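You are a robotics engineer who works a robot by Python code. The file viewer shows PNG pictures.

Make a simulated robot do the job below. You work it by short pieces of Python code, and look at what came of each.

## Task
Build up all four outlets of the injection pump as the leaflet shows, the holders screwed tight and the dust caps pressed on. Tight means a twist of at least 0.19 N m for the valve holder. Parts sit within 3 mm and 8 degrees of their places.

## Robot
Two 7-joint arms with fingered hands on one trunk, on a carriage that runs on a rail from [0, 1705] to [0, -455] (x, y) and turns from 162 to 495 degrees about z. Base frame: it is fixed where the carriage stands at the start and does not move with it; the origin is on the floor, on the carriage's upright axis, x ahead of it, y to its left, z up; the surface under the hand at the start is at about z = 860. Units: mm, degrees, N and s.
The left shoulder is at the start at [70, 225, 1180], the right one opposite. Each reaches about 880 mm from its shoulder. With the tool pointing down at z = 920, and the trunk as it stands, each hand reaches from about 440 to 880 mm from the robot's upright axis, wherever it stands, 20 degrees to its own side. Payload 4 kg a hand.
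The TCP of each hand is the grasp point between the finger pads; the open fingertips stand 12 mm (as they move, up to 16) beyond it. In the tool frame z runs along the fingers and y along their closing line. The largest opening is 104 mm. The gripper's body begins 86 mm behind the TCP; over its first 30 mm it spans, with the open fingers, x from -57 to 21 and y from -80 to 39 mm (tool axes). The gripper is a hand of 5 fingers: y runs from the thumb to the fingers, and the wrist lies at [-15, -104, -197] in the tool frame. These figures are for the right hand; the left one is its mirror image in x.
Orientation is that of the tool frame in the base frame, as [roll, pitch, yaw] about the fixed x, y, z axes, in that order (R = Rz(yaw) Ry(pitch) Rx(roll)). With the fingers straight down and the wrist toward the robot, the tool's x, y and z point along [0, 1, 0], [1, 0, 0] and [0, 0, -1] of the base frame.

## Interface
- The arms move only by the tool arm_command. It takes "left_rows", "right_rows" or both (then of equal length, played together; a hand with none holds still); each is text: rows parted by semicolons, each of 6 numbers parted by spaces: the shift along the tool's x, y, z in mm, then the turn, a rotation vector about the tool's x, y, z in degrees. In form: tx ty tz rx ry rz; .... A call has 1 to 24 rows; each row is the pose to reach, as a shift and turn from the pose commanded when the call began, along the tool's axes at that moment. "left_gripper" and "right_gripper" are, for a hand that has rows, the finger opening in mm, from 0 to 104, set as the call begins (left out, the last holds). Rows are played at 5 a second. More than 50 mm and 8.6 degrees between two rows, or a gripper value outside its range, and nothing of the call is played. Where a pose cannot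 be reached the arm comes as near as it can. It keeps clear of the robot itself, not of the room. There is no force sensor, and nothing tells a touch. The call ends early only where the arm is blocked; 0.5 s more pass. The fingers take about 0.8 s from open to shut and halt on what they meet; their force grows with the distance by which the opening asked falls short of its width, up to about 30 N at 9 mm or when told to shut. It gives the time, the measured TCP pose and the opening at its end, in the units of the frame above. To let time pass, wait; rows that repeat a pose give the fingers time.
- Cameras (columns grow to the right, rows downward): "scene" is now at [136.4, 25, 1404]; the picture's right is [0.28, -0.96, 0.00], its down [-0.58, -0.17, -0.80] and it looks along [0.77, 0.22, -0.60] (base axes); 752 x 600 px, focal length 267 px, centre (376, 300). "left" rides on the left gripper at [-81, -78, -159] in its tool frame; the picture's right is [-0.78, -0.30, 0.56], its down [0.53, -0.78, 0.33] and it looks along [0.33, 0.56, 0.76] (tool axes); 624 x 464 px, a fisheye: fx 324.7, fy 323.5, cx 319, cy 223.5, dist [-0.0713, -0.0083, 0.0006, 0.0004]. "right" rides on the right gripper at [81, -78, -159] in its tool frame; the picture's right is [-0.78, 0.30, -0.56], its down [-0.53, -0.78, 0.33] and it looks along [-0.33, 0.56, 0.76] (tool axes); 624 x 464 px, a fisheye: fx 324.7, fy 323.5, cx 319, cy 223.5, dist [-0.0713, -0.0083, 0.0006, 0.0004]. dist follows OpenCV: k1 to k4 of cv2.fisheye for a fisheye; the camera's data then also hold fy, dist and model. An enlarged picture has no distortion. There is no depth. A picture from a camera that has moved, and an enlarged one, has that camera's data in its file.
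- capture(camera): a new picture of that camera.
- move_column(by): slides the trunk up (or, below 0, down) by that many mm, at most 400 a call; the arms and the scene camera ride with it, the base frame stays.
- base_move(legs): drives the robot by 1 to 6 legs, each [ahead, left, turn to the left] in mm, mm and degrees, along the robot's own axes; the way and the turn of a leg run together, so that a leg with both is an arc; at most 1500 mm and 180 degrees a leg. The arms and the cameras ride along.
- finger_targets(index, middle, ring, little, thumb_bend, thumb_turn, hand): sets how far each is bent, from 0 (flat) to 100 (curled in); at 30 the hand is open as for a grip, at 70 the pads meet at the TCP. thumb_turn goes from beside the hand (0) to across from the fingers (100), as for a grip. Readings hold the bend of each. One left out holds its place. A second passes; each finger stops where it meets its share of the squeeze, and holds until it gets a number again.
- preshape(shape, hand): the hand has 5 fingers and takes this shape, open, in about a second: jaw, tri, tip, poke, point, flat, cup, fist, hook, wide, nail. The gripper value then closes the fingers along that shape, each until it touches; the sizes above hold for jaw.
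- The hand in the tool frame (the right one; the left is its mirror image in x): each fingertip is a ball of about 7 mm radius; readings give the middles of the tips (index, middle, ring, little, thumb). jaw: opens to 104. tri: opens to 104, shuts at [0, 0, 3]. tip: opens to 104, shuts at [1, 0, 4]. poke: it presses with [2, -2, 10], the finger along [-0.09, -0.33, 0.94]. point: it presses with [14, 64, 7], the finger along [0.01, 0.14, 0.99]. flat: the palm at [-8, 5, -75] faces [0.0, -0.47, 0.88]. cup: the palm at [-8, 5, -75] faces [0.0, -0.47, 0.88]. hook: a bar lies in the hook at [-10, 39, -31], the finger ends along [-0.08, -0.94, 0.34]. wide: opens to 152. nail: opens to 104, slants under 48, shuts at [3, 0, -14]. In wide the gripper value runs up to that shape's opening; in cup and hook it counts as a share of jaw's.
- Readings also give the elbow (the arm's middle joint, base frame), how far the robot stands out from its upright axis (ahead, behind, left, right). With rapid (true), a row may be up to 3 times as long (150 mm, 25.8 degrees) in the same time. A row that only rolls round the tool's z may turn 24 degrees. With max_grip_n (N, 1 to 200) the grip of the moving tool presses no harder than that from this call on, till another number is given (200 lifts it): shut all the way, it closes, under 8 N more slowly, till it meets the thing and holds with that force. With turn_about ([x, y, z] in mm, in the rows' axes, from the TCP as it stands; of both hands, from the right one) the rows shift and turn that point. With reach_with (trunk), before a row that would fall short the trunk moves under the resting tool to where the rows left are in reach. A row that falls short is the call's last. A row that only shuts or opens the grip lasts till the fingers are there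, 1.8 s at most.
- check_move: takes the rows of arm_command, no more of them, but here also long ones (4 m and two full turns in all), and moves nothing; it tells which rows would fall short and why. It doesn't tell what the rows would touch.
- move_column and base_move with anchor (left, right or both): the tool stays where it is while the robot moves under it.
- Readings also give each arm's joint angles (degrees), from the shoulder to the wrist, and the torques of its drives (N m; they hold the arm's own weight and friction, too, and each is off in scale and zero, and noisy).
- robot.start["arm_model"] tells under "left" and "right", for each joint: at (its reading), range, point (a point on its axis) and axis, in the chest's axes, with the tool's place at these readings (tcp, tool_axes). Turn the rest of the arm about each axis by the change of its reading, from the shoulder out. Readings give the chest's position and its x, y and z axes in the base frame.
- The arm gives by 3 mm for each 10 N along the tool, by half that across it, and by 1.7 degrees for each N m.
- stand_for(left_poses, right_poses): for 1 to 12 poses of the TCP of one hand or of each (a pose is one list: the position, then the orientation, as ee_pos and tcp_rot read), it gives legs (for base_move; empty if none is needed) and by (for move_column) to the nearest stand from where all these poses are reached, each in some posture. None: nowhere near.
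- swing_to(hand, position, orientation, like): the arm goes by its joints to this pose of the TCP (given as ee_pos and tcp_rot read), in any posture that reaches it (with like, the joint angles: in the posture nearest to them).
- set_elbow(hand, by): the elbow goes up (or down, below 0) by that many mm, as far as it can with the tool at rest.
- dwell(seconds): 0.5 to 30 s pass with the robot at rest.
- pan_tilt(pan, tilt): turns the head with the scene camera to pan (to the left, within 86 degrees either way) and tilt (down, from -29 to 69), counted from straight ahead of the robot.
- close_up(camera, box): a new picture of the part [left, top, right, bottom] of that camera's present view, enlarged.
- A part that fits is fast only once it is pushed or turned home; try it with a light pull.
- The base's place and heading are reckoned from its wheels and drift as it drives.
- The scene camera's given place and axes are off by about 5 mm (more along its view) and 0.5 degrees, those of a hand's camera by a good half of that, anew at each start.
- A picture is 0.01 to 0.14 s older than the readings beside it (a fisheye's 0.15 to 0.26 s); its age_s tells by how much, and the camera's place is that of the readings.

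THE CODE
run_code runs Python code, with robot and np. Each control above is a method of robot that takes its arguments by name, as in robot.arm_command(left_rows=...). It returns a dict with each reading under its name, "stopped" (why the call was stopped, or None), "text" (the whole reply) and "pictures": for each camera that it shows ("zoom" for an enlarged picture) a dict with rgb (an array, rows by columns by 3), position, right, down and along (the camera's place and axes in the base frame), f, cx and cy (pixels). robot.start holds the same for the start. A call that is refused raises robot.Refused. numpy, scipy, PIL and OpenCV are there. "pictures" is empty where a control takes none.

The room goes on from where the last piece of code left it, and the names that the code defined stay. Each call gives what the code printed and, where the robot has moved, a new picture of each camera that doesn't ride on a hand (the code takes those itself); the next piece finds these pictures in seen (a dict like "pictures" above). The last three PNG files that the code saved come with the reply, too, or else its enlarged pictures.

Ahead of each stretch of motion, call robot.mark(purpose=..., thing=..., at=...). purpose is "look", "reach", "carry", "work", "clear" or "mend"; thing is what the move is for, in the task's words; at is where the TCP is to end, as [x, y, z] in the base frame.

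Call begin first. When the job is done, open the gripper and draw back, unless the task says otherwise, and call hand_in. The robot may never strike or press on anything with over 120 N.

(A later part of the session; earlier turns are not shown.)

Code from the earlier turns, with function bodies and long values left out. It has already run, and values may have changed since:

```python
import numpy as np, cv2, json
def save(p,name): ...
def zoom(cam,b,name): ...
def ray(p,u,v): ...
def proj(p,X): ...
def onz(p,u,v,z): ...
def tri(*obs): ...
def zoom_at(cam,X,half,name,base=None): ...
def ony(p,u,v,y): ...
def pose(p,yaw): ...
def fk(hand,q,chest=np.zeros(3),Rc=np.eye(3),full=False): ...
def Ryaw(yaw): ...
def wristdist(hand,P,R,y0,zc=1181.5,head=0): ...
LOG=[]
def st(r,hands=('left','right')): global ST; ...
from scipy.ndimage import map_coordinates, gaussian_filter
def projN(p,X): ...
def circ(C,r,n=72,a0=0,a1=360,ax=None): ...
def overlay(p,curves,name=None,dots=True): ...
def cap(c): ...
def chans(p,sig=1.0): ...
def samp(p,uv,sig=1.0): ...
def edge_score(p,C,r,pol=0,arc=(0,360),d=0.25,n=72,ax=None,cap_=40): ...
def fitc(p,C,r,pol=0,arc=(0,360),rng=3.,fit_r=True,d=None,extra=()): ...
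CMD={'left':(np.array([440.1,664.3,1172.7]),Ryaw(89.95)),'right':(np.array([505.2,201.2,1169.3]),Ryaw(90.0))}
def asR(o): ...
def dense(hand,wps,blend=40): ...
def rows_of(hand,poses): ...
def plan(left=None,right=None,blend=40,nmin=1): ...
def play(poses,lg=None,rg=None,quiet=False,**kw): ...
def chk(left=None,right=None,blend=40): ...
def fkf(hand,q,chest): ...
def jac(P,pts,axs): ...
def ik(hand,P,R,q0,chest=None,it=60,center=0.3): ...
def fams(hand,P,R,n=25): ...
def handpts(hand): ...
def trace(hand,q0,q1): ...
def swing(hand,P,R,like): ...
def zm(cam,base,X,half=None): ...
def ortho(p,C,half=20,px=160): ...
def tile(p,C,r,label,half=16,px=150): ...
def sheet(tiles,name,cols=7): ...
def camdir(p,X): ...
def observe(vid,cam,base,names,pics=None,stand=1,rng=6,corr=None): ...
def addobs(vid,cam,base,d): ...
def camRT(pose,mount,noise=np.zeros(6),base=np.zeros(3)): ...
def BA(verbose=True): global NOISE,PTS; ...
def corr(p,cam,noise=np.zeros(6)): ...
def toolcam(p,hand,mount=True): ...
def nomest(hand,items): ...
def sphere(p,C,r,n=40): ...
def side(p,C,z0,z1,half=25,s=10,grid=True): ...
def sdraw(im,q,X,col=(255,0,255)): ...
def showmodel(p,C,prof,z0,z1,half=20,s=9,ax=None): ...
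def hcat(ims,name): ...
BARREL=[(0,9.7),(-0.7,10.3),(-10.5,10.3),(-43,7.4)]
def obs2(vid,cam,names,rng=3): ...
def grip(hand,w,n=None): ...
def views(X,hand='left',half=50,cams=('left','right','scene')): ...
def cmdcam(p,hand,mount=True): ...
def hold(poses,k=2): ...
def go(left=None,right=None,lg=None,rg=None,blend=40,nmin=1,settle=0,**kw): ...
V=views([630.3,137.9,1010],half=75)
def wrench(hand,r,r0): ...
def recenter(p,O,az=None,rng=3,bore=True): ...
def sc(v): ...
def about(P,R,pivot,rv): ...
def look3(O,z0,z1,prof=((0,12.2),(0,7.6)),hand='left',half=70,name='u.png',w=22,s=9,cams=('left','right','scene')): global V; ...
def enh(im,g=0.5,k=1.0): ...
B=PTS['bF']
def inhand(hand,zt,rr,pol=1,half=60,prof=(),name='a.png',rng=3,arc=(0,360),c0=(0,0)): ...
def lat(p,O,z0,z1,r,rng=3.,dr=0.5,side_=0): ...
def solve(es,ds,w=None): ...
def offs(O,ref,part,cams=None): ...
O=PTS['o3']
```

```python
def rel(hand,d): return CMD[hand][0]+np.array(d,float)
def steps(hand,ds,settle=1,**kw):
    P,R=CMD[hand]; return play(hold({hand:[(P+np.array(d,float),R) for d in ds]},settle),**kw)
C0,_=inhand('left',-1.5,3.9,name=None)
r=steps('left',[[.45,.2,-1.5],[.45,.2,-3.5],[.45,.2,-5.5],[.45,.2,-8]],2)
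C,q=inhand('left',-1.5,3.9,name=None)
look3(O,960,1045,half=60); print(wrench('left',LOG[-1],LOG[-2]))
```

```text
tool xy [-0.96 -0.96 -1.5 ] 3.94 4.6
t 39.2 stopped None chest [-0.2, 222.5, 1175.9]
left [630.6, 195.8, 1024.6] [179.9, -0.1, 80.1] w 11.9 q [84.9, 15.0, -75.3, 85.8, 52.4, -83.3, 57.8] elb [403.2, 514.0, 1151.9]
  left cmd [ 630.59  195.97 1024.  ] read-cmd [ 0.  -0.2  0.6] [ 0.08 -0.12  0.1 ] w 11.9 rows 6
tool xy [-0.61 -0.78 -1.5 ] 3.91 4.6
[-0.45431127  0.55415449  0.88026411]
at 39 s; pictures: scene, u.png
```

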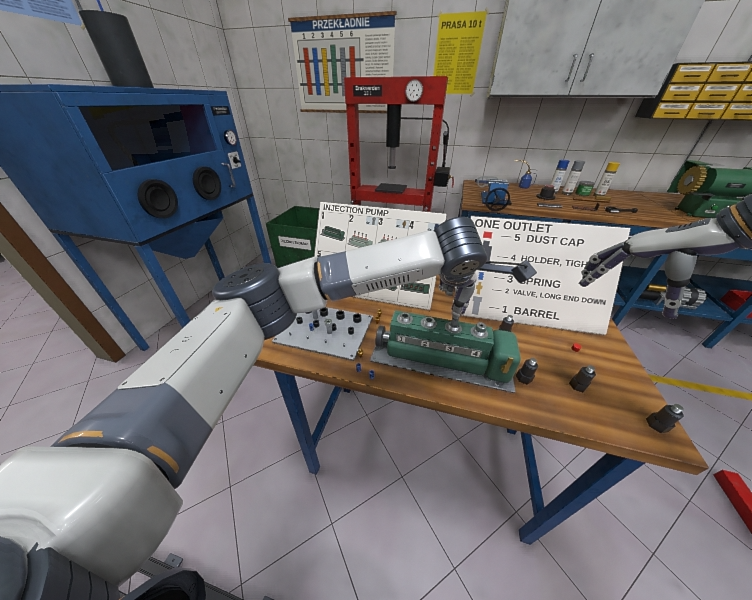

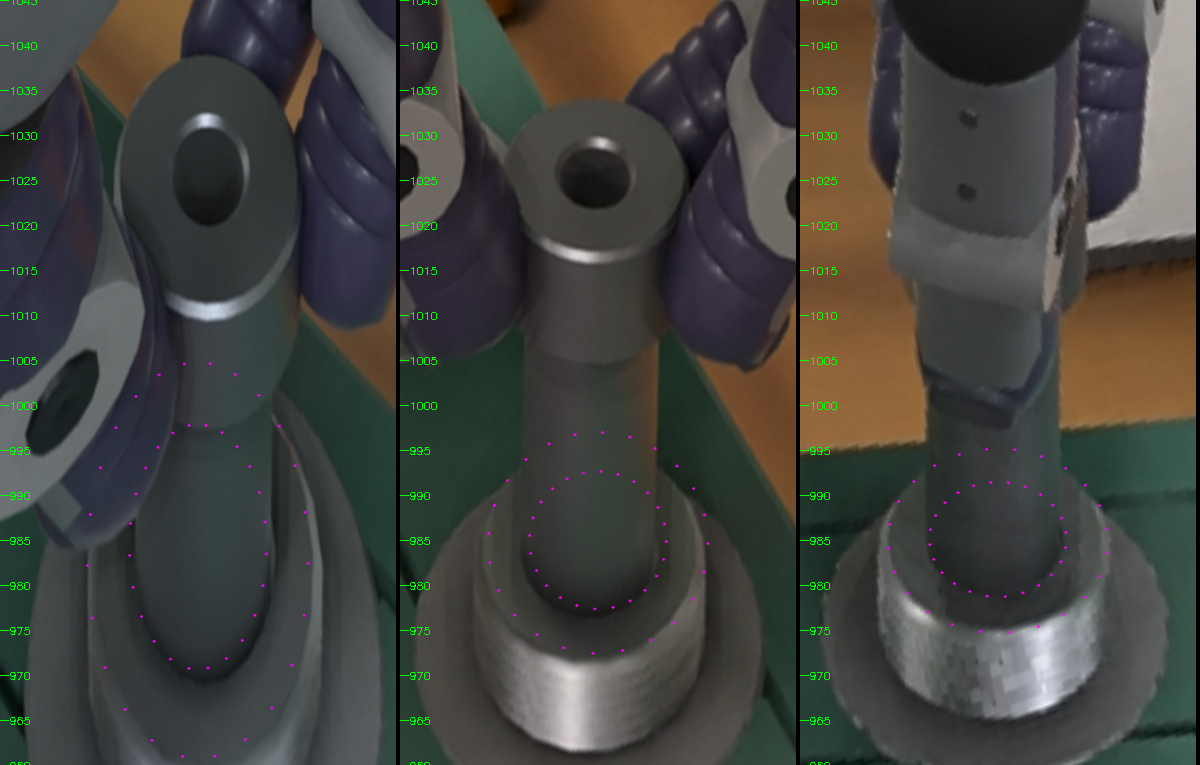

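```python
def topz(O,z,cam='right',rr=3.9):
    p=corr(zm(cam,corr(cap(cam),cam),[O[0],O[1],z]),cam); C,r_,s=fitc(p,[O[0],O[1],z],rr,1,rng=5)
    d=C-p['position']; hd=np.array([O[0],O[1]])-p['position'][:2]; t=(hd@hd)/(d[:2]@hd); X=p['position']+d*t
    print('top z',round(X[2],2),'lateral',round(np.cross(X[:2]-O[:2],hd/np.linalg.norm(hd)),2),round(s,1)); return X[2]
topz(O,1025.5)
for k in range(2):
    r=steps('left',[[0,0,-2],[0,0,-4],[0,0,-6]],1,quiet=True)
    C,q=inhand('left',-1.5,3.9,name=None); topz(O,CMD['left'][0][2]+2); print(wrench('left',LOG[-1],LOG[-3-k]).round(1))
    if np.linalg.norm(C-C0)>1.0: break
look3(O,960,1045,half=60)
```

```text
Traceback (most recent call last):
  File "code46", line 6, in <module>
    topz(O,1025.5)
    ~~~~^^^^^^^^^^
  File "code46", line 5, in topz
    print('top z',round(X[2],2),'lateral',round(np.cross(X[:2]-O[:2],hd/np.linalg.norm(hd)),2),round(s,1)); return X[2]
                                          ~~~~~^^^^^^^^^^^^^^^^^^^^^^^^^^^^^^^^^^^^^^^^^^^^^^^
TypeError: type numpy.ndarray doesn't define __round__ method
at 39 s; pictures: 224_zoom.png
```

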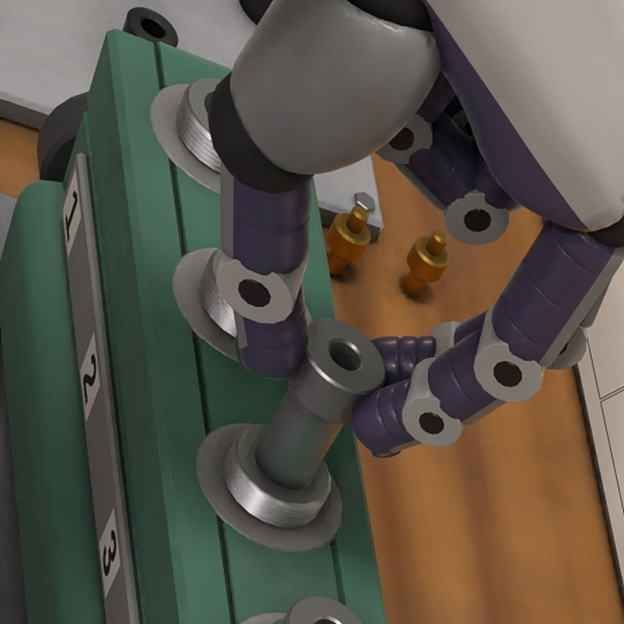

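```python
def topz(O,z,cam='right',rr=3.9):
    p=corr(zm(cam,corr(cap(cam),cam),[O[0],O[1],z]),cam); C,r_,s=fitc(p,[O[0],O[1],z],rr,1,rng=5)
    d=C-p['position']; hd=np.array([O[0],O[1]])-p['position'][:2]; t=(hd@hd)/(d[:2]@hd); X=p['position']+d*t
    u=hd/np.linalg.norm(hd); w=X[:2]-O[:2]
    print('top z %.2f lateral %.2f score %.1f'%(X[2],w[0]*u[1]-w[1]*u[0],s)); return X[2]
topz(O,1025.5)
for k in range(2):
    r=steps('left',[[0,0,-2],[0,0,-4],[0,0,-6]],1,quiet=True)
    C,q=inhand('left',-1.5,3.9,name=None); topz(O,CMD['left'][0][2]+2); print(wrench('left',LOG[-1],LOG[-3-k]).round(1))
    if np.linalg.norm(C-C0)>1.0: break
look3(O,960,1045,half=60)
```

```text
top z 1025.17 lateral -0.25 score 4.4
t 40.2 stopped None chest [-0.2, 222.5, 1175.9]
  left cmd [ 630.59  195.97 1018.  ] read-cmd [ 1.   0.5 -0.3] [ 0.08 -0.12 -0.  ] w 11.9 rows 4
tool xy [-0.59 -0.82 -1.5 ] 3.93 4.5
top z 1020.86 lateral -0.54 score 4.5
[-0.1 -0.1  0.3]
t 41.0 stopped None chest [-0.2, 222.5, 1175.9]
  left cmd [ 630.59  195.97 1012.  ] read-cmd [ 0.7 -0.8  0.9] [ 0.08 -0.12 -0.  ] w 11.9 rows 4
tool xy [-0.62 -0.79 -1.5 ] 3.92 4.4
top z 1014.88 lateral -0.07 score 4.4
[ 0.6 -0.1 -0.1]
at 41 s; pictures: scene, u.png
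```

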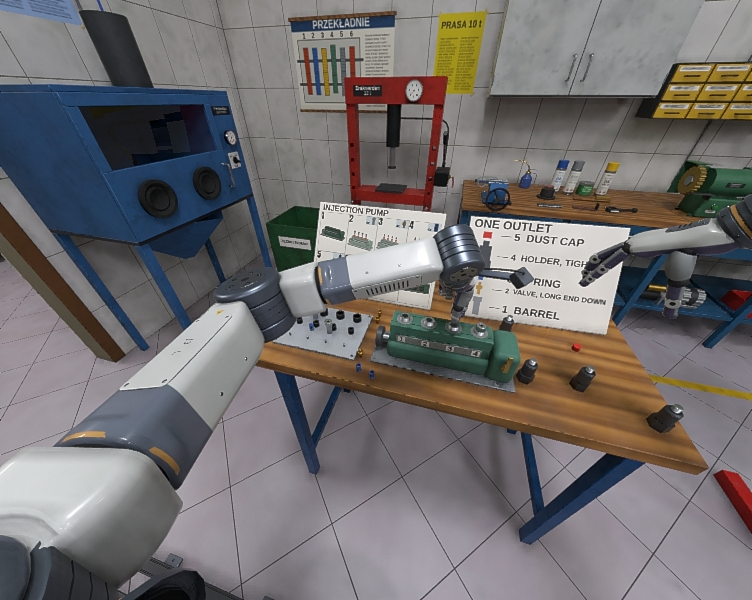

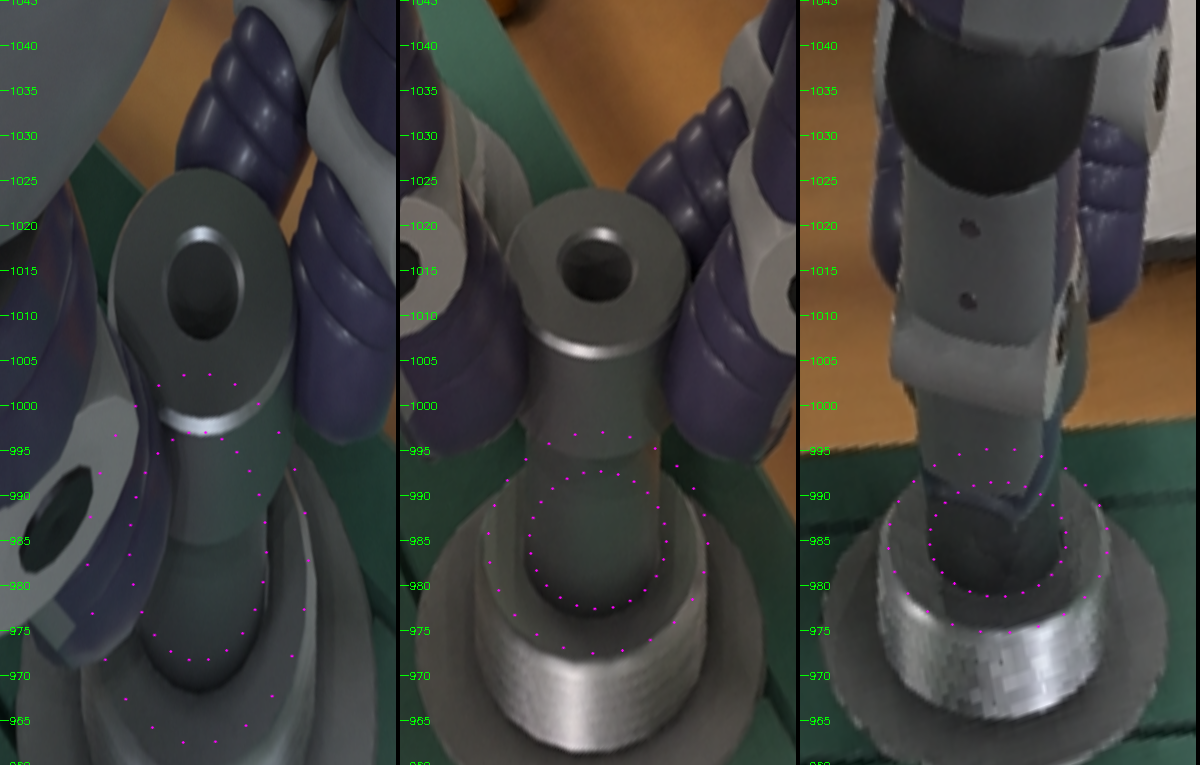

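```python
r=steps('left',[[0,0,-4],[0,0,-9],[0,0,-14],[0,0,-17],[0,0,-18]],1)
C,q=inhand('left',-1.5,3.9,name=None); topz(O,996); print(wrench('left',LOG[-1],LOG[-2]).round(1))
if np.linalg.norm(C-C0)<2.0:
    robot.mark(purpose='clear',thing='barrel in outlet 3',at=[float(O[0]),float(O[1]),994])
    r=grip('left',36); topz(O,996)
look3(O,960,1015,prof=((0,12.2),(10.5,9.8),(10.5,3.8)),half=60)
```

```text
t 42.3 stopped None chest [-0.1, 220.9, 1178.2]
left [630.5, 196.2, 995.3] [179.7, -0.1, 79.9] w 12.3 q [82.3, 15.4, -77.1, 86.2, 50.0, -80.8, 59.0] elb [399.8, 517.1, 1140.0]
  left cmd [630.59 195.97 994.  ] read-cmd [-0.1  0.2  1.3] [ 0.05 -0.31 -0.1 ] w 12.3 rows 6
tool xy [-0.54 -1.54 -1.5 ] 3.95 4.7
top z 997.76 lateral -1.13 score 4.8
[-0.4 -1.1 -5.1]
t 43.7 stopped None chest [0.3, 220.9, 1178.1]
  left cmd [630.59 195.97 994.  ] read-cmd [ 0.  -0.1  0.8] [ 0.2  -0.03 -0.1 ] w 38.0 rows 1
[[-7.9, 25.1, 3.9], [8.9, 24.5, 5.0], [25.4, -8.0, -58.1], [35.8, -6.6, -62.9], [-1.0, -26.1, 2.6]] [56.0, 56.0, 97.0, 97.0, 55.0, 100.0]
top z 995.45 lateral -0.97 score 4.8
at 44 s; pictures: scene, u.png
```

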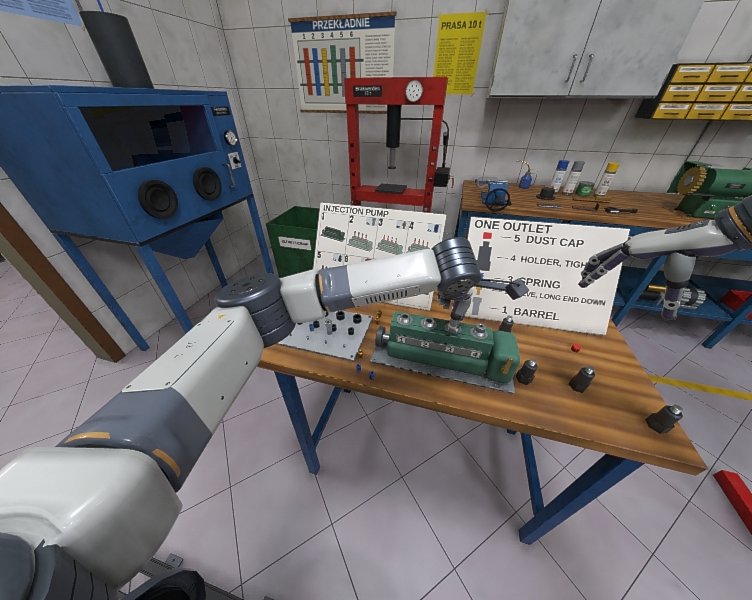

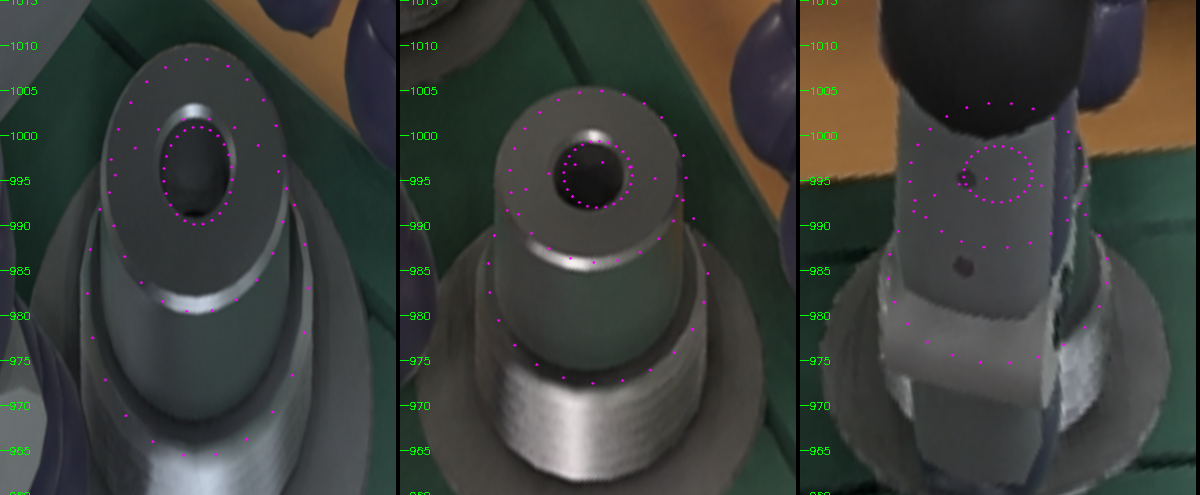

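```python
B=PTS['bT2']
robot.mark(purpose='reach',thing='barrel on the tray',at=[B[0],B[1],912.5])
P=CMD['left'][0]
r=go(left=[([P[0],P[1],1035],80,30),([632,400,1035],80),([B[0],B[1],975],80),([B[0],B[1],912.5],80,18)],lg=40,blend=[20,60,30],settle=1)
C,q=inhand('left',-1.5,3.9,prof=BARREL)
```

```text
t 47.0 stopped None chest [0.1, 221.0, 1178.2]
left [632.7, 522.2, 913.8] [-180.0, -0.2, 79.9] w 40.5 q [68.8, 57.4, -72.4, 93.9, 61.2, -57.2, 29.9] elb [258.6, 722.3, 1111.9]
  left cmd [633.1  521.66 912.5 ] read-cmd [-0.4  0.5  1.3] [ 0.2  -0.03 -0.1 ] w 40.5 rows 15
tool xy [-0.58 -0.57 -1.5 ] 3.94 4.3
at 47 s; pictures: scene, a.png
```

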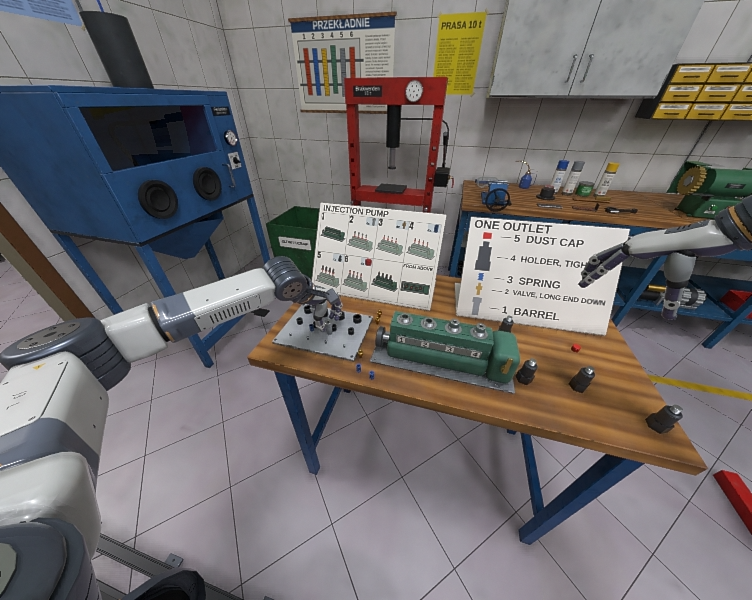

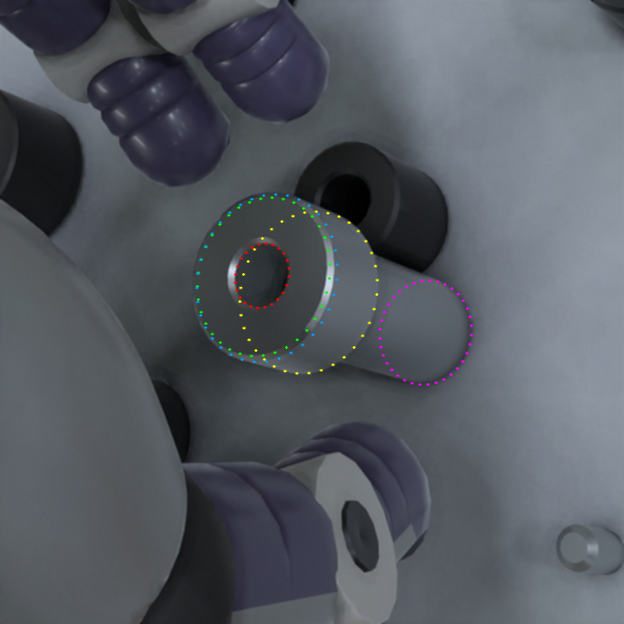

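```python
r=grip('left',0,12)
C,q=inhand('left',-1.5,3.9,name=None)
O=PTS['o2']; H=np.array([O[0]+.4,O[1]+.2,1031])
robot.mark(purpose='carry',thing='barrel to outlet 2',at=[float(x) for x in H])
r=go(left=[([B[0],B[1],1000],80,30),([632,430,1058],80),([H[0],H[1],1058],80),(H,80,12)],blend=[30,40,18],settle=2)
C0,_=inhand('left',-1.5,3.9,name=None)
look3(O,960,1045,half=60)
x=offs(O,(977,984,12.6),(993,999,7.4),('right','scene'))
```

```text
t 48.8 stopped None chest [0.2, 220.9, 1178.2]
  left cmd [633.1  521.66 912.5 ] read-cmd [-0.6  0.4  1.1] [ 0.2  -0.03 -0.1 ] w 14.6 rows 1
[[-8.6, 8.0, 3.5], [8.9, 11.3, 3.9], [25.6, -7.5, -55.6], [36.3, -8.5, -62.9], [-0.2, -19.7, 4.2]] [69.0, 67.0, 96.0, 96.0, 60.0, 100.0]
tool xy [ 2.77  2.49 -1.5 ] 4.47 0.7
t 52.1 stopped None chest [0.1, 220.1, 1175.7]
left [629.9, 253.2, 1030.4] [-180.0, -0.2, 79.9] w 10.8 q [85.4, 23.7, -74.9, 91.4, 55.4, -82.1, 55.1] elb [388.7, 563.1, 1155.5]
  left cmd [ 630.36  253.73 1031.  ] read-cmd [-0.5 -0.5 -0.6] [ 0.2  -0.03 -0.1 ] w 10.8 rows 16
tool xy [ 0.52 -4.35 -1.5 ] 3.92 4.5
  right: ref -0.90 r 12.85 | part -2.80 r 7.55 | diff -1.90 e [ 0.92 -0.39]
  scene: ref -0.44 r 12.90 | part -1.34 r 7.50 | diff -0.90 e [ 0.01 -1.  ]
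  part minus ref [-1.69  0.88] res [-0. -0.]
at 52 s; pictures: scene, u.png
```

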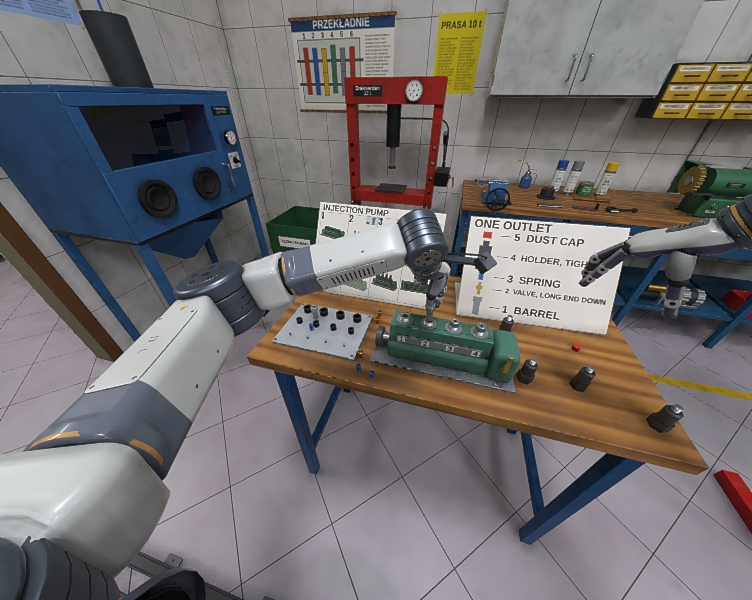

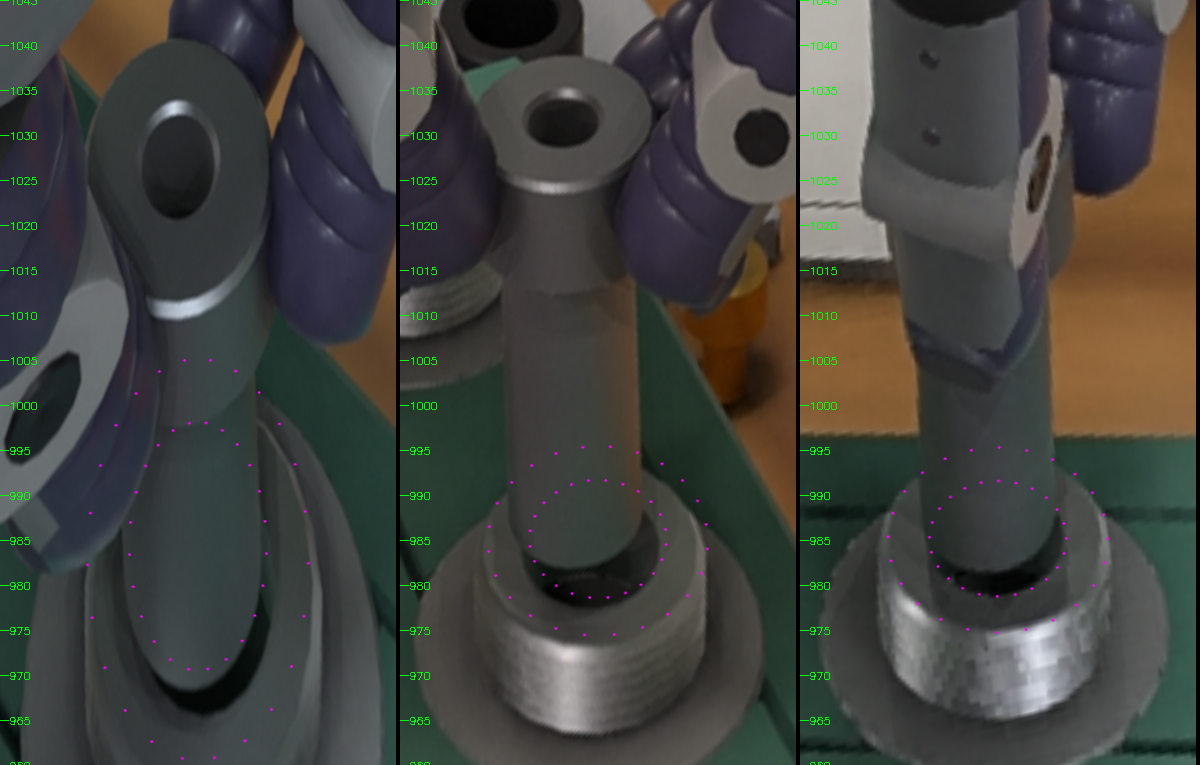

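```python
def align(hand,pivot,off,tilt,dz=0.,n=2,settle=2):
    """off: part end minus hole (x,y); tilt: the part axis' (x,y) per unit of height"""
    a=np.array([tilt[0],tilt[1],1.]); a/=np.linalg.norm(a); c=np.cross(a,[0,0,1.])
    rv=c/max(np.linalg.norm(c),1e-9)*np.degrees(np.arccos(a[2])); P,R=CMD[hand]; ps=[]
    for t in np.linspace(0,1,n+1)[1:]:
        p,r_=about(P,R,np.array(pivot,float),rv*t); ps.append((p+t*np.array([-off[0],-off[1],dz]),r_))
    return play(hold({hand:ps},settle),quiet=True)
def holelat(p,O,z,rr=3.9,rng=5):
    C,r_,s=fitc(p,[O[0],O[1],z],rr,1,rng=rng); d=C-p['position']; hd=np.array(O[:2])-p['position'][:2]
    X=p['position']+d*(hd@hd)/(d[:2]@hd); u=hd/np.linalg.norm(hd); w=X[:2]-O[:2]; return w[0]*u[1]-w[1]*u[0],X[2],s
def barrel_pose(O):
    zb=CMD['left'][0][2]-42.5; zt=zb+44; es={};lo={};hi={}
    for c in V:
        a0,r0_,e=lat(V[c],O,*((970,977,12.9) if c=='left' else (977,984,12.7)),dr=0.3); es[c]=e
        if c=='left': a1,r1_,_=lat(V[c],O,zb-1,zb+4,7.55,dr=0,side_=1)
        else: a1,r1_,_=lat(V[c],O,zb+2,zb+7,7.5,dr=0.15)
        lo[c]=a1-a0
        if c!='scene': h,z,s=holelat(V[c],O,zt); hi[c]=(h-a1)/(41 if c=='left' else 39.5)
        else: a2,_,_=lat(V[c],O,zb+14,zb+18,7.5,dr=0.15); hi[c]=(a2-a1)/11.5
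        print(f'  {c}: ref {a0:.2f} r {r0_:.2f} end {lo[c]:.2f} r {r1_:.2f} lean {np.degrees(hi[c]):.2f} deg')
    w=[{'left':0.6,'right':1,'scene':1}[c] for c in V]
    off,res_=solve(list(es.values()),list(lo.values()),w); tl,res2=solve(list(es.values()),list(hi.values()),[{'left':1,'right':1,'scene':0.5}[c] for c in V])
    off=off-tl*4
    print('  end offset',off.round(2),'res',res_.round(2),'lean deg',np.degrees(tl).round(2),np.degrees(res2).round(2)); return off,tl
off,tl=barrel_pose(O)
r=align('left',[O[0]-1.35,O[1]+.55,988],[-1.35,.55],np.array([-0.8,1.55])/44,dz=-0.5)
look3(O,960,1045,half=60); off,tl=barrel_pose(O)
```

```text
left: ref 0.60 r 13.15 end -1.34 r 7.55 lean -2.04 deg
  right: ref -0.90 r 12.85 end -1.80 r 7.45 lean -1.75 deg
  scene: ref -0.44 r 12.90 end -0.86 r 7.55 lean -1.69 deg
  end offset [-1.47  0.68] res [-0.24  0.06  0.05] lean deg [-1.18  1.67] [-0.    0.    0.01]
t 53.0 stopped None chest [-0.0, 220.2, 1175.7]
  left cmd [ 632.49  251.67 1030.42] read-cmd [1.5 0.4 0.5] [0.11 0.11 0.03] w 10.8 rows 4
  left: ref -0.80 r 12.95 end 0.06 r 7.55 lean 0.48 deg
  right: ref -1.00 r 12.85 end 0.40 r 7.45 lean -0.33 deg
  scene: ref -0.50 r 12.85 end -0.90 r 7.45 lean 0.30 deg
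  end offset [0.89 0.94] res [-0.15  0.04  0.03] lean deg [-0.49 -0.75] [-0.24  0.17  0.45]
at 53 s; pictures: scene, u.png
```

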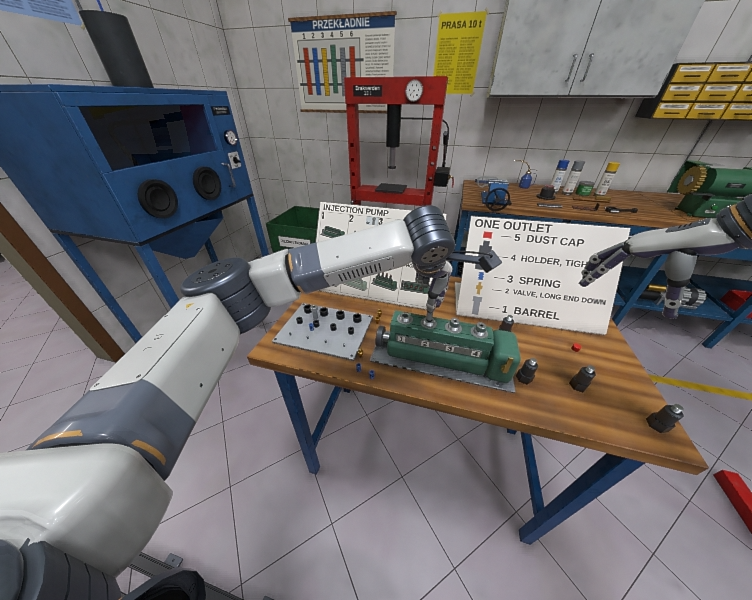

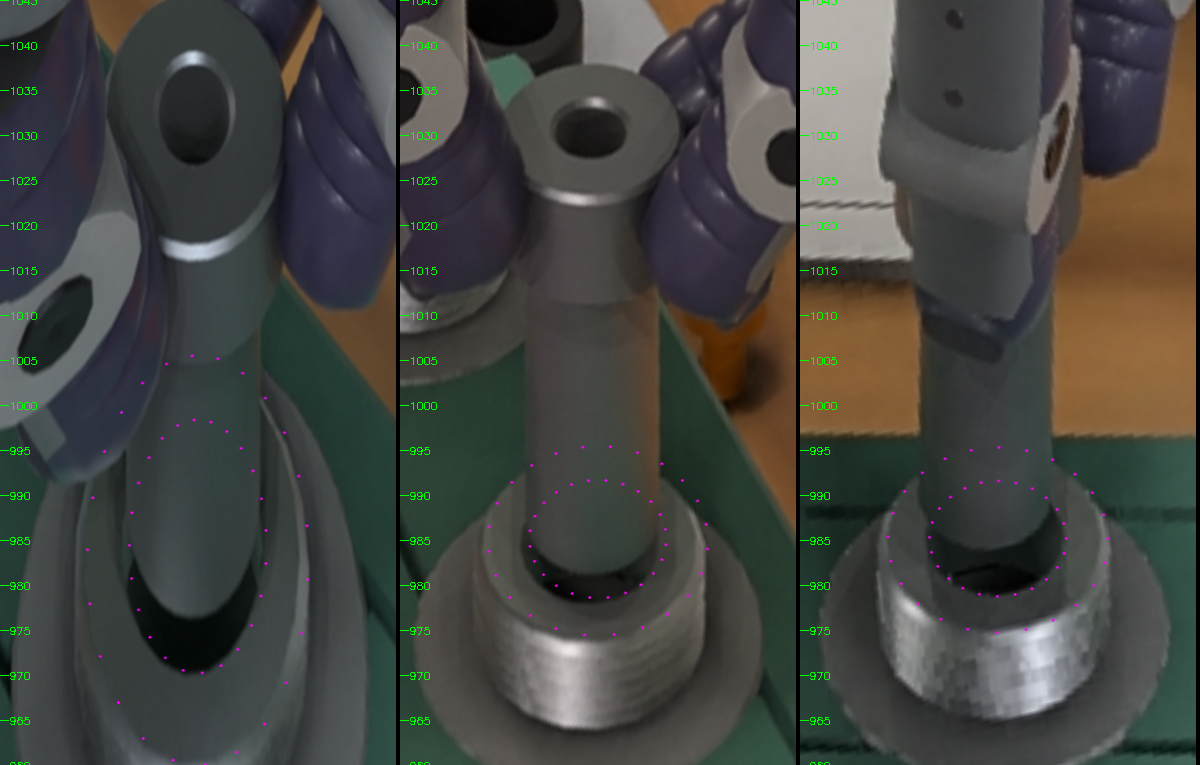

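```python
r=steps('left',[[-.2,-.2,-0.7],[-.45,-.45,-1.5]],2)
look3(O,960,1045,half=60); off,tl=barrel_pose(O)
for l in LOG[-3:]: print(l['left_joint angles'],l['left_joint torques'])
```

```text
t 53.9 stopped None chest [0.1, 220.1, 1175.7]
left [632.9, 252.2, 1028.6] [-178.5, -1.9, 80.0] w 10.8 q [86.0, 22.0, -75.5, 89.2, 55.9, -83.7, 53.9] elb [392.0, 554.0, 1160.0]
  left cmd [ 632.04  251.22 1028.92] read-cmd [ 0.9  1.  -0.3] [0.11 0.11 0.03] w 10.8 rows 4
  left: ref -0.60 r 12.85 end -0.54 r 7.55 lean 0.34 deg
  right: ref -0.86 r 12.90 end -0.34 r 7.45 lean -0.10 deg
  scene: ref -0.46 r 12.90 end -0.44 r 7.55 lean 0.00 deg
  end offset [-0.19  0.47] res [ 0.07 -0.02 -0.01] lean deg [-0.12 -0.33] [-0.17  0.12  0.33]
[85.4, 23.7, -74.9, 91.4, 55.4, -82.1, 55.1] [26.99, 0.14, 9.81, 1.07, -0.84, 0.58, -0.06]
[86.3, 22.0, -75.4, 88.9, 56.2, -83.7, 53.6] [27.53, -0.41, 9.46, 1.68, -0.83, 0.54, -0.05]
[86.0, 22.0, -75.5, 89.2, 55.9, -83.7, 53.9] [27.45, -0.34, 9.53, 1.22, -0.79, 0.59, -0.08]
at 54 s; pictures: scene, u.png
```

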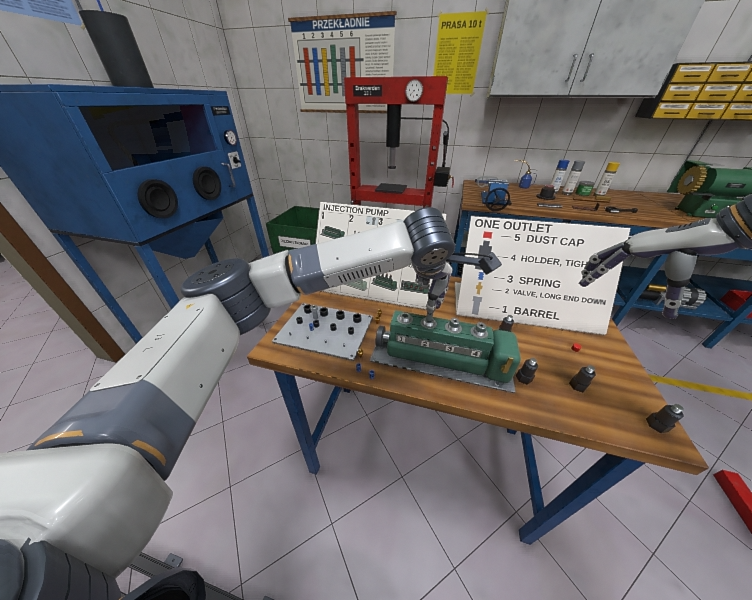

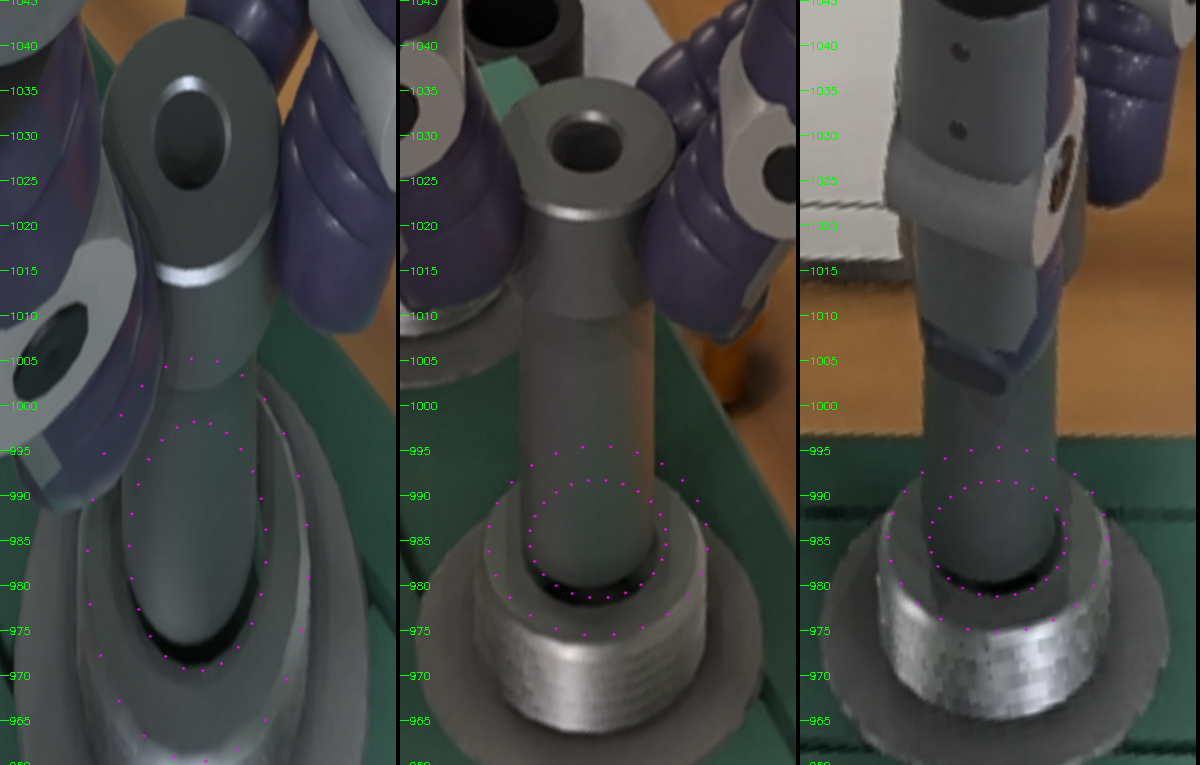

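```python
def sink(hand,stretches,zt,rr,C0,tol=1.0,pol=1,arc=(0,360)):
    for ds in stretches:
        n0=len(LOG); r=steps(hand,ds,1,quiet=True)
        C,q=inhand(hand,zt,rr,pol,name=None,c0=C0[:2],arc=arc); f=wrench(hand,LOG[-1],LOG[n0-1]); print('  slip',round(np.linalg.norm(C-C0),2),'force step',f.round(1))
        if np.linalg.norm(C-C0)>tol or f[2]<-4: print('  STOP'); return False
    return True
C0,_=inhand('left',-1.5,3.9,name=None,c0=(0.5,-4.3))
ok=sink('left',[[[.2,-.45,-.3],[.2,-.45,-2],[.2,-.45,-4]],[[0,0,-3],[0,0,-7],[0,0,-11]]],-1.5,3.9,C0)
if ok:
    dz=997-CMD['left'][0][2]
    r=steps('left',[[0,0,dz*t] for t in (.25,.55,.85,1)],0)
    robot.mark(purpose='clear',thing='barrel in outlet 2',at=[float(O[0]),float(O[1]),997])
    r=grip('left',38); topz(O,996)
look3(O,960,1035,prof=((0,12.2),(10.5,9.8),(10.5,3.8)),half=60)
```

```text
tool xy [ 0.52 -4.34 -1.5 ] 3.91 4.5
t 54.9 stopped None chest [0.1, 220.1, 1175.7]
  left cmd [ 632.24  250.77 1024.92] read-cmd [ 1.  -0.4 -0.3] [0.11 0.11 0.03] w 10.8 rows 4
tool xy [ 0.94 -4.12 -1.5 ] 3.91 4.4
  slip 0.48 force step [ 1.  -0.3 -1.1]
t 55.9 stopped None chest [0.1, 220.1, 1175.7]
  left cmd [ 632.24  250.77 1013.92] read-cmd [-0.6  0.3 -0.8] [0.11 0.11 0.03] w 10.8 rows 4
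tool xy [ 0.96 -4.15 -1.5 ] 3.92 4.2
  slip 0.48 force step [-0.9  0.2  1. ]
t 56.9 stopped None chest [0.1, 220.1, 1175.7]
left [632.6, 251.1, 996.9] [-178.5, -1.9, 80.0] w 10.7 q [82.9, 22.3, -76.8, 89.8, 53.1, -81.4, 55.0] elb [388.2, 555.3, 1141.2]
  left cmd [632.24 250.77 997.  ] read-cmd [ 0.4  0.3 -0.1] [0.11 0.11 0.03] w 10.7 rows 4
t 58.5 stopped None chest [-0.0, 220.1, 1175.7]
  left cmd [632.24 250.77 997.  ] read-cmd [0.2 0.4 0. ] [0.11 0.11 0.03] w 37.5 rows 1
[[-8.4, 26.0, 3.6], [9.0, 26.3, 3.8], [25.2, -5.7, -56.7], [36.5, -8.7, -62.6], [-0.3, -27.3, 3.2]] [55.0, 55.0, 96.0, 97.0, 55.0, 100.0]
top z 995.65 lateral -1.12 score 4.6
at 58 s; pictures: scene, u.png
```

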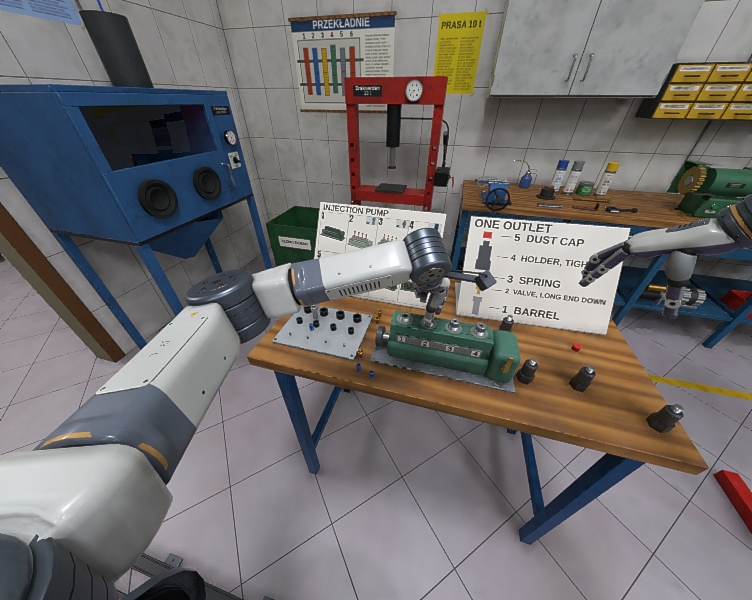

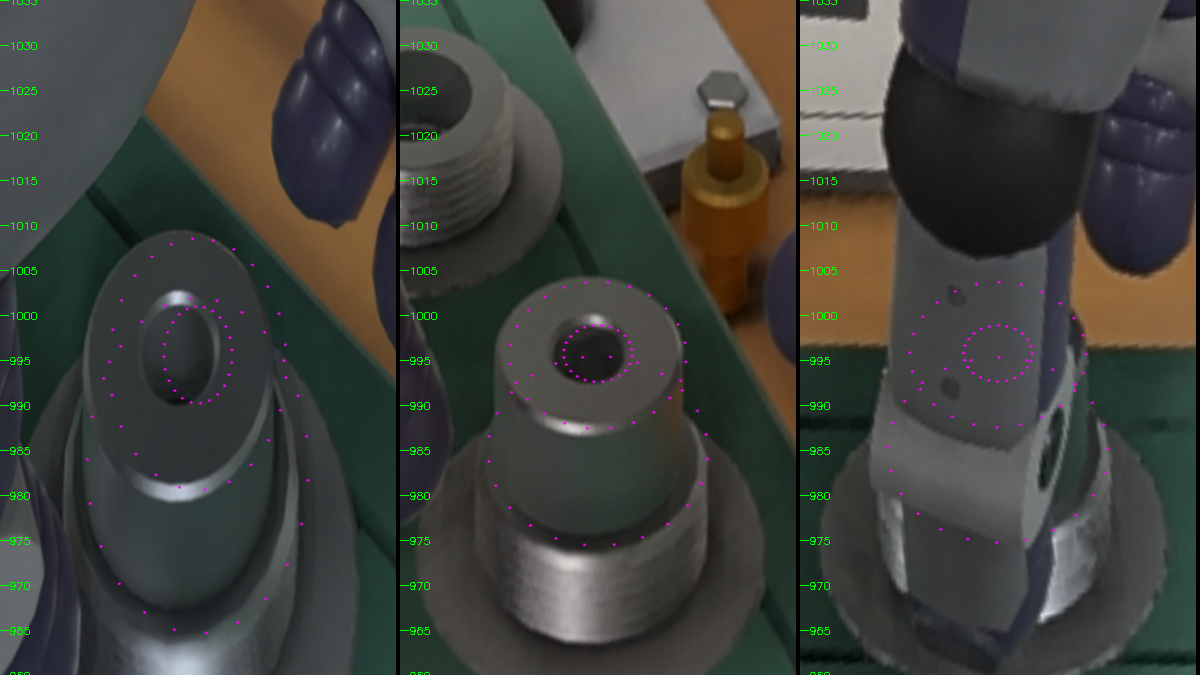

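```python
B=PTS['bT1']
robot.mark(purpose='reach',thing='last barrel on the tray',at=[B[0],B[1],912.5])
P=CMD['left'][0]
r=go(left=[([P[0],P[1],1035],80,30),([650,420,1035],80),([B[0],B[1],975],80),([B[0],B[1],912.5],80,18)],lg=30,blend=[20,60,30],settle=1)
C,q=inhand('left',-1.5,3.9,prof=BARREL); print(r['left_fingertips'])
```

```text
t 62.0 stopped None chest [-0.6, 220.6, 1182.3]
left [680.8, 588.0, 912.4] [180.0, -0.2, 80.1] w 28.7 q [69.2, 54.3, -69.6, 76.1, 70.3, -54.0, 12.1] elb [274.1, 713.7, 1112.2]
  left cmd [680.64 588.5  912.5 ] read-cmd [ 0.2 -0.5 -0.1] [ 0.2  -0.03  0.1 ] w 28.7 rows 16
tool xy [ 0.25 -0.1  -1.5 ] 3.96 4.1
[[-8.9, 22.3, 4.2], [8.9, 21.7, 4.5], [25.1, -7.4, -54.8], [36.5, -8.7, -62.6], [0.3, -23.2, 2.8]]
at 62 s; pictures: scene, a.png
```

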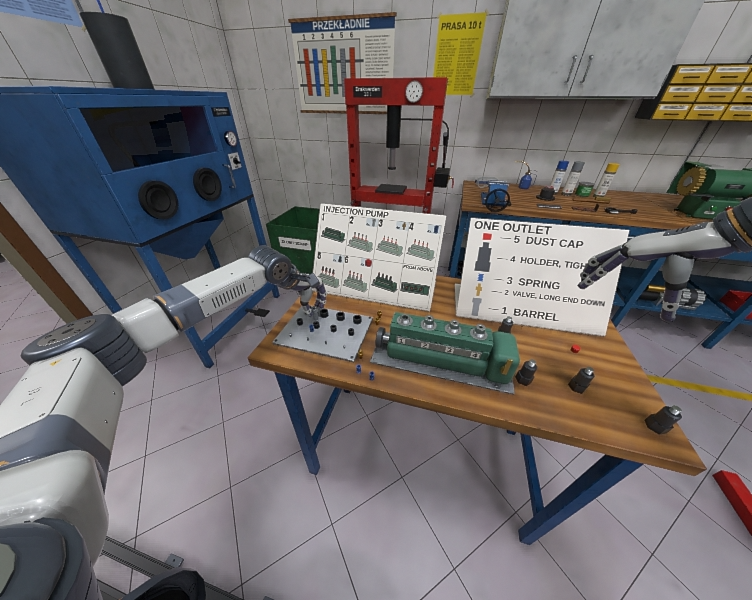

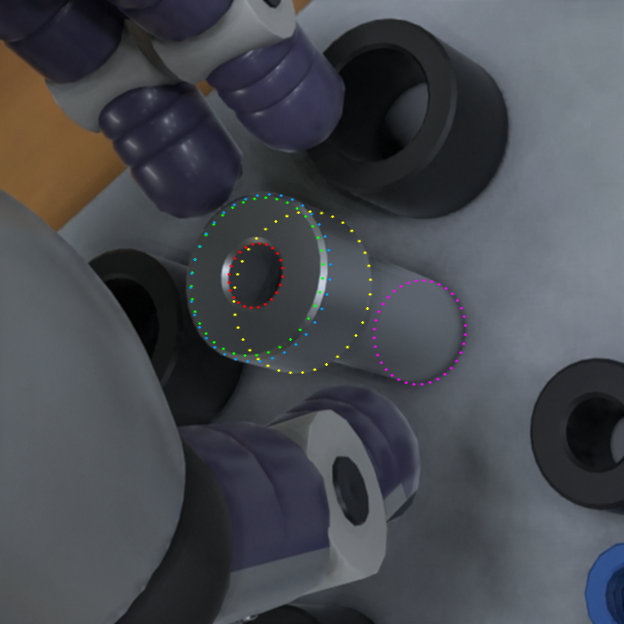

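```python
r=grip('left',0,7)
C,q=inhand('left',-1.5,3.9,prof=BARREL,rng=5)
O=PTS['o1']; d=Ryaw(80)@(C-[-0.96,-0.96,-1.5]); print(d)
H=np.array([O[0]+.4-0.7*d[0],O[1]+.1-0.7*d[1],1031])
robot.mark(purpose='carry',thing='barrel to outlet 1',at=[float(x) for x in H])
r=go(left=[([B[0],B[1],1000],80,30),([650,470,1058],80),([H[0],H[1],1058],80),(H,80,12)],blend=[30,40,18],settle=2,lg=0,max_grip_n=12)
C0,_=inhand('left',-1.5,3.9,name=None,rng=5)
look3(O,960,1045,half=60); off,tl=barrel_pose(O)
```

```text
t 63.1 stopped None chest [-0.5, 220.5, 1182.3]
  left cmd [680.64 588.5  912.5 ] read-cmd [ 0.1 -0.8 -0.1] [ 0.2  -0.03  0.1 ] w 11.5 rows 1
[[-8.8, 12.2, 4.2], [9.1, 14.2, 3.5], [25.1, -7.6, -56.9], [35.7, -8.3, -63.3], [-0.1, -16.7, 3.2]] [67.0, 65.0, 96.0, 98.0, 64.0, 100.0]
tool xy [ 0.53 -1.85 -1.5 ] 3.95 4.1
[-6.15273600e-01  1.62148236e+00 -1.08686628e-16]
t 66.5 stopped None chest [0.8, 222.2, 1185.5]
left [631.6, 311.1, 1030.3] [180.0, -0.1, 80.1] w 10.0 q [82.5, 31.6, -72.4, 95.3, 55.9, -80.6, 50.9] elb [364.9, 605.3, 1151.3]
  left cmd [ 630.62  310.3  1031.  ] read-cmd [ 1.   0.8 -0.7] [ 0.1  -0.02  0.1 ] w 10.0 rows 16
tool xy [ 1.08 -0.54 -1.5 ] 3.88 4.5
  left: ref -0.40 r 13.05 end 1.16 r 7.55 lean 0.90 deg
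  right: ref -1.04 r 12.90 end 1.64 r 7.55 lean 1.52 deg
  scene: ref -0.44 r 12.80 end 0.64 r 7.55 lean 0.00 deg
  end offset [ 1.45 -0.43] res [ 0.13 -0.03 -0.03] lean deg [1.7  0.19] [-0.01  0.01  0.03]
at 67 s; pictures: scene, a.png, u.png
```

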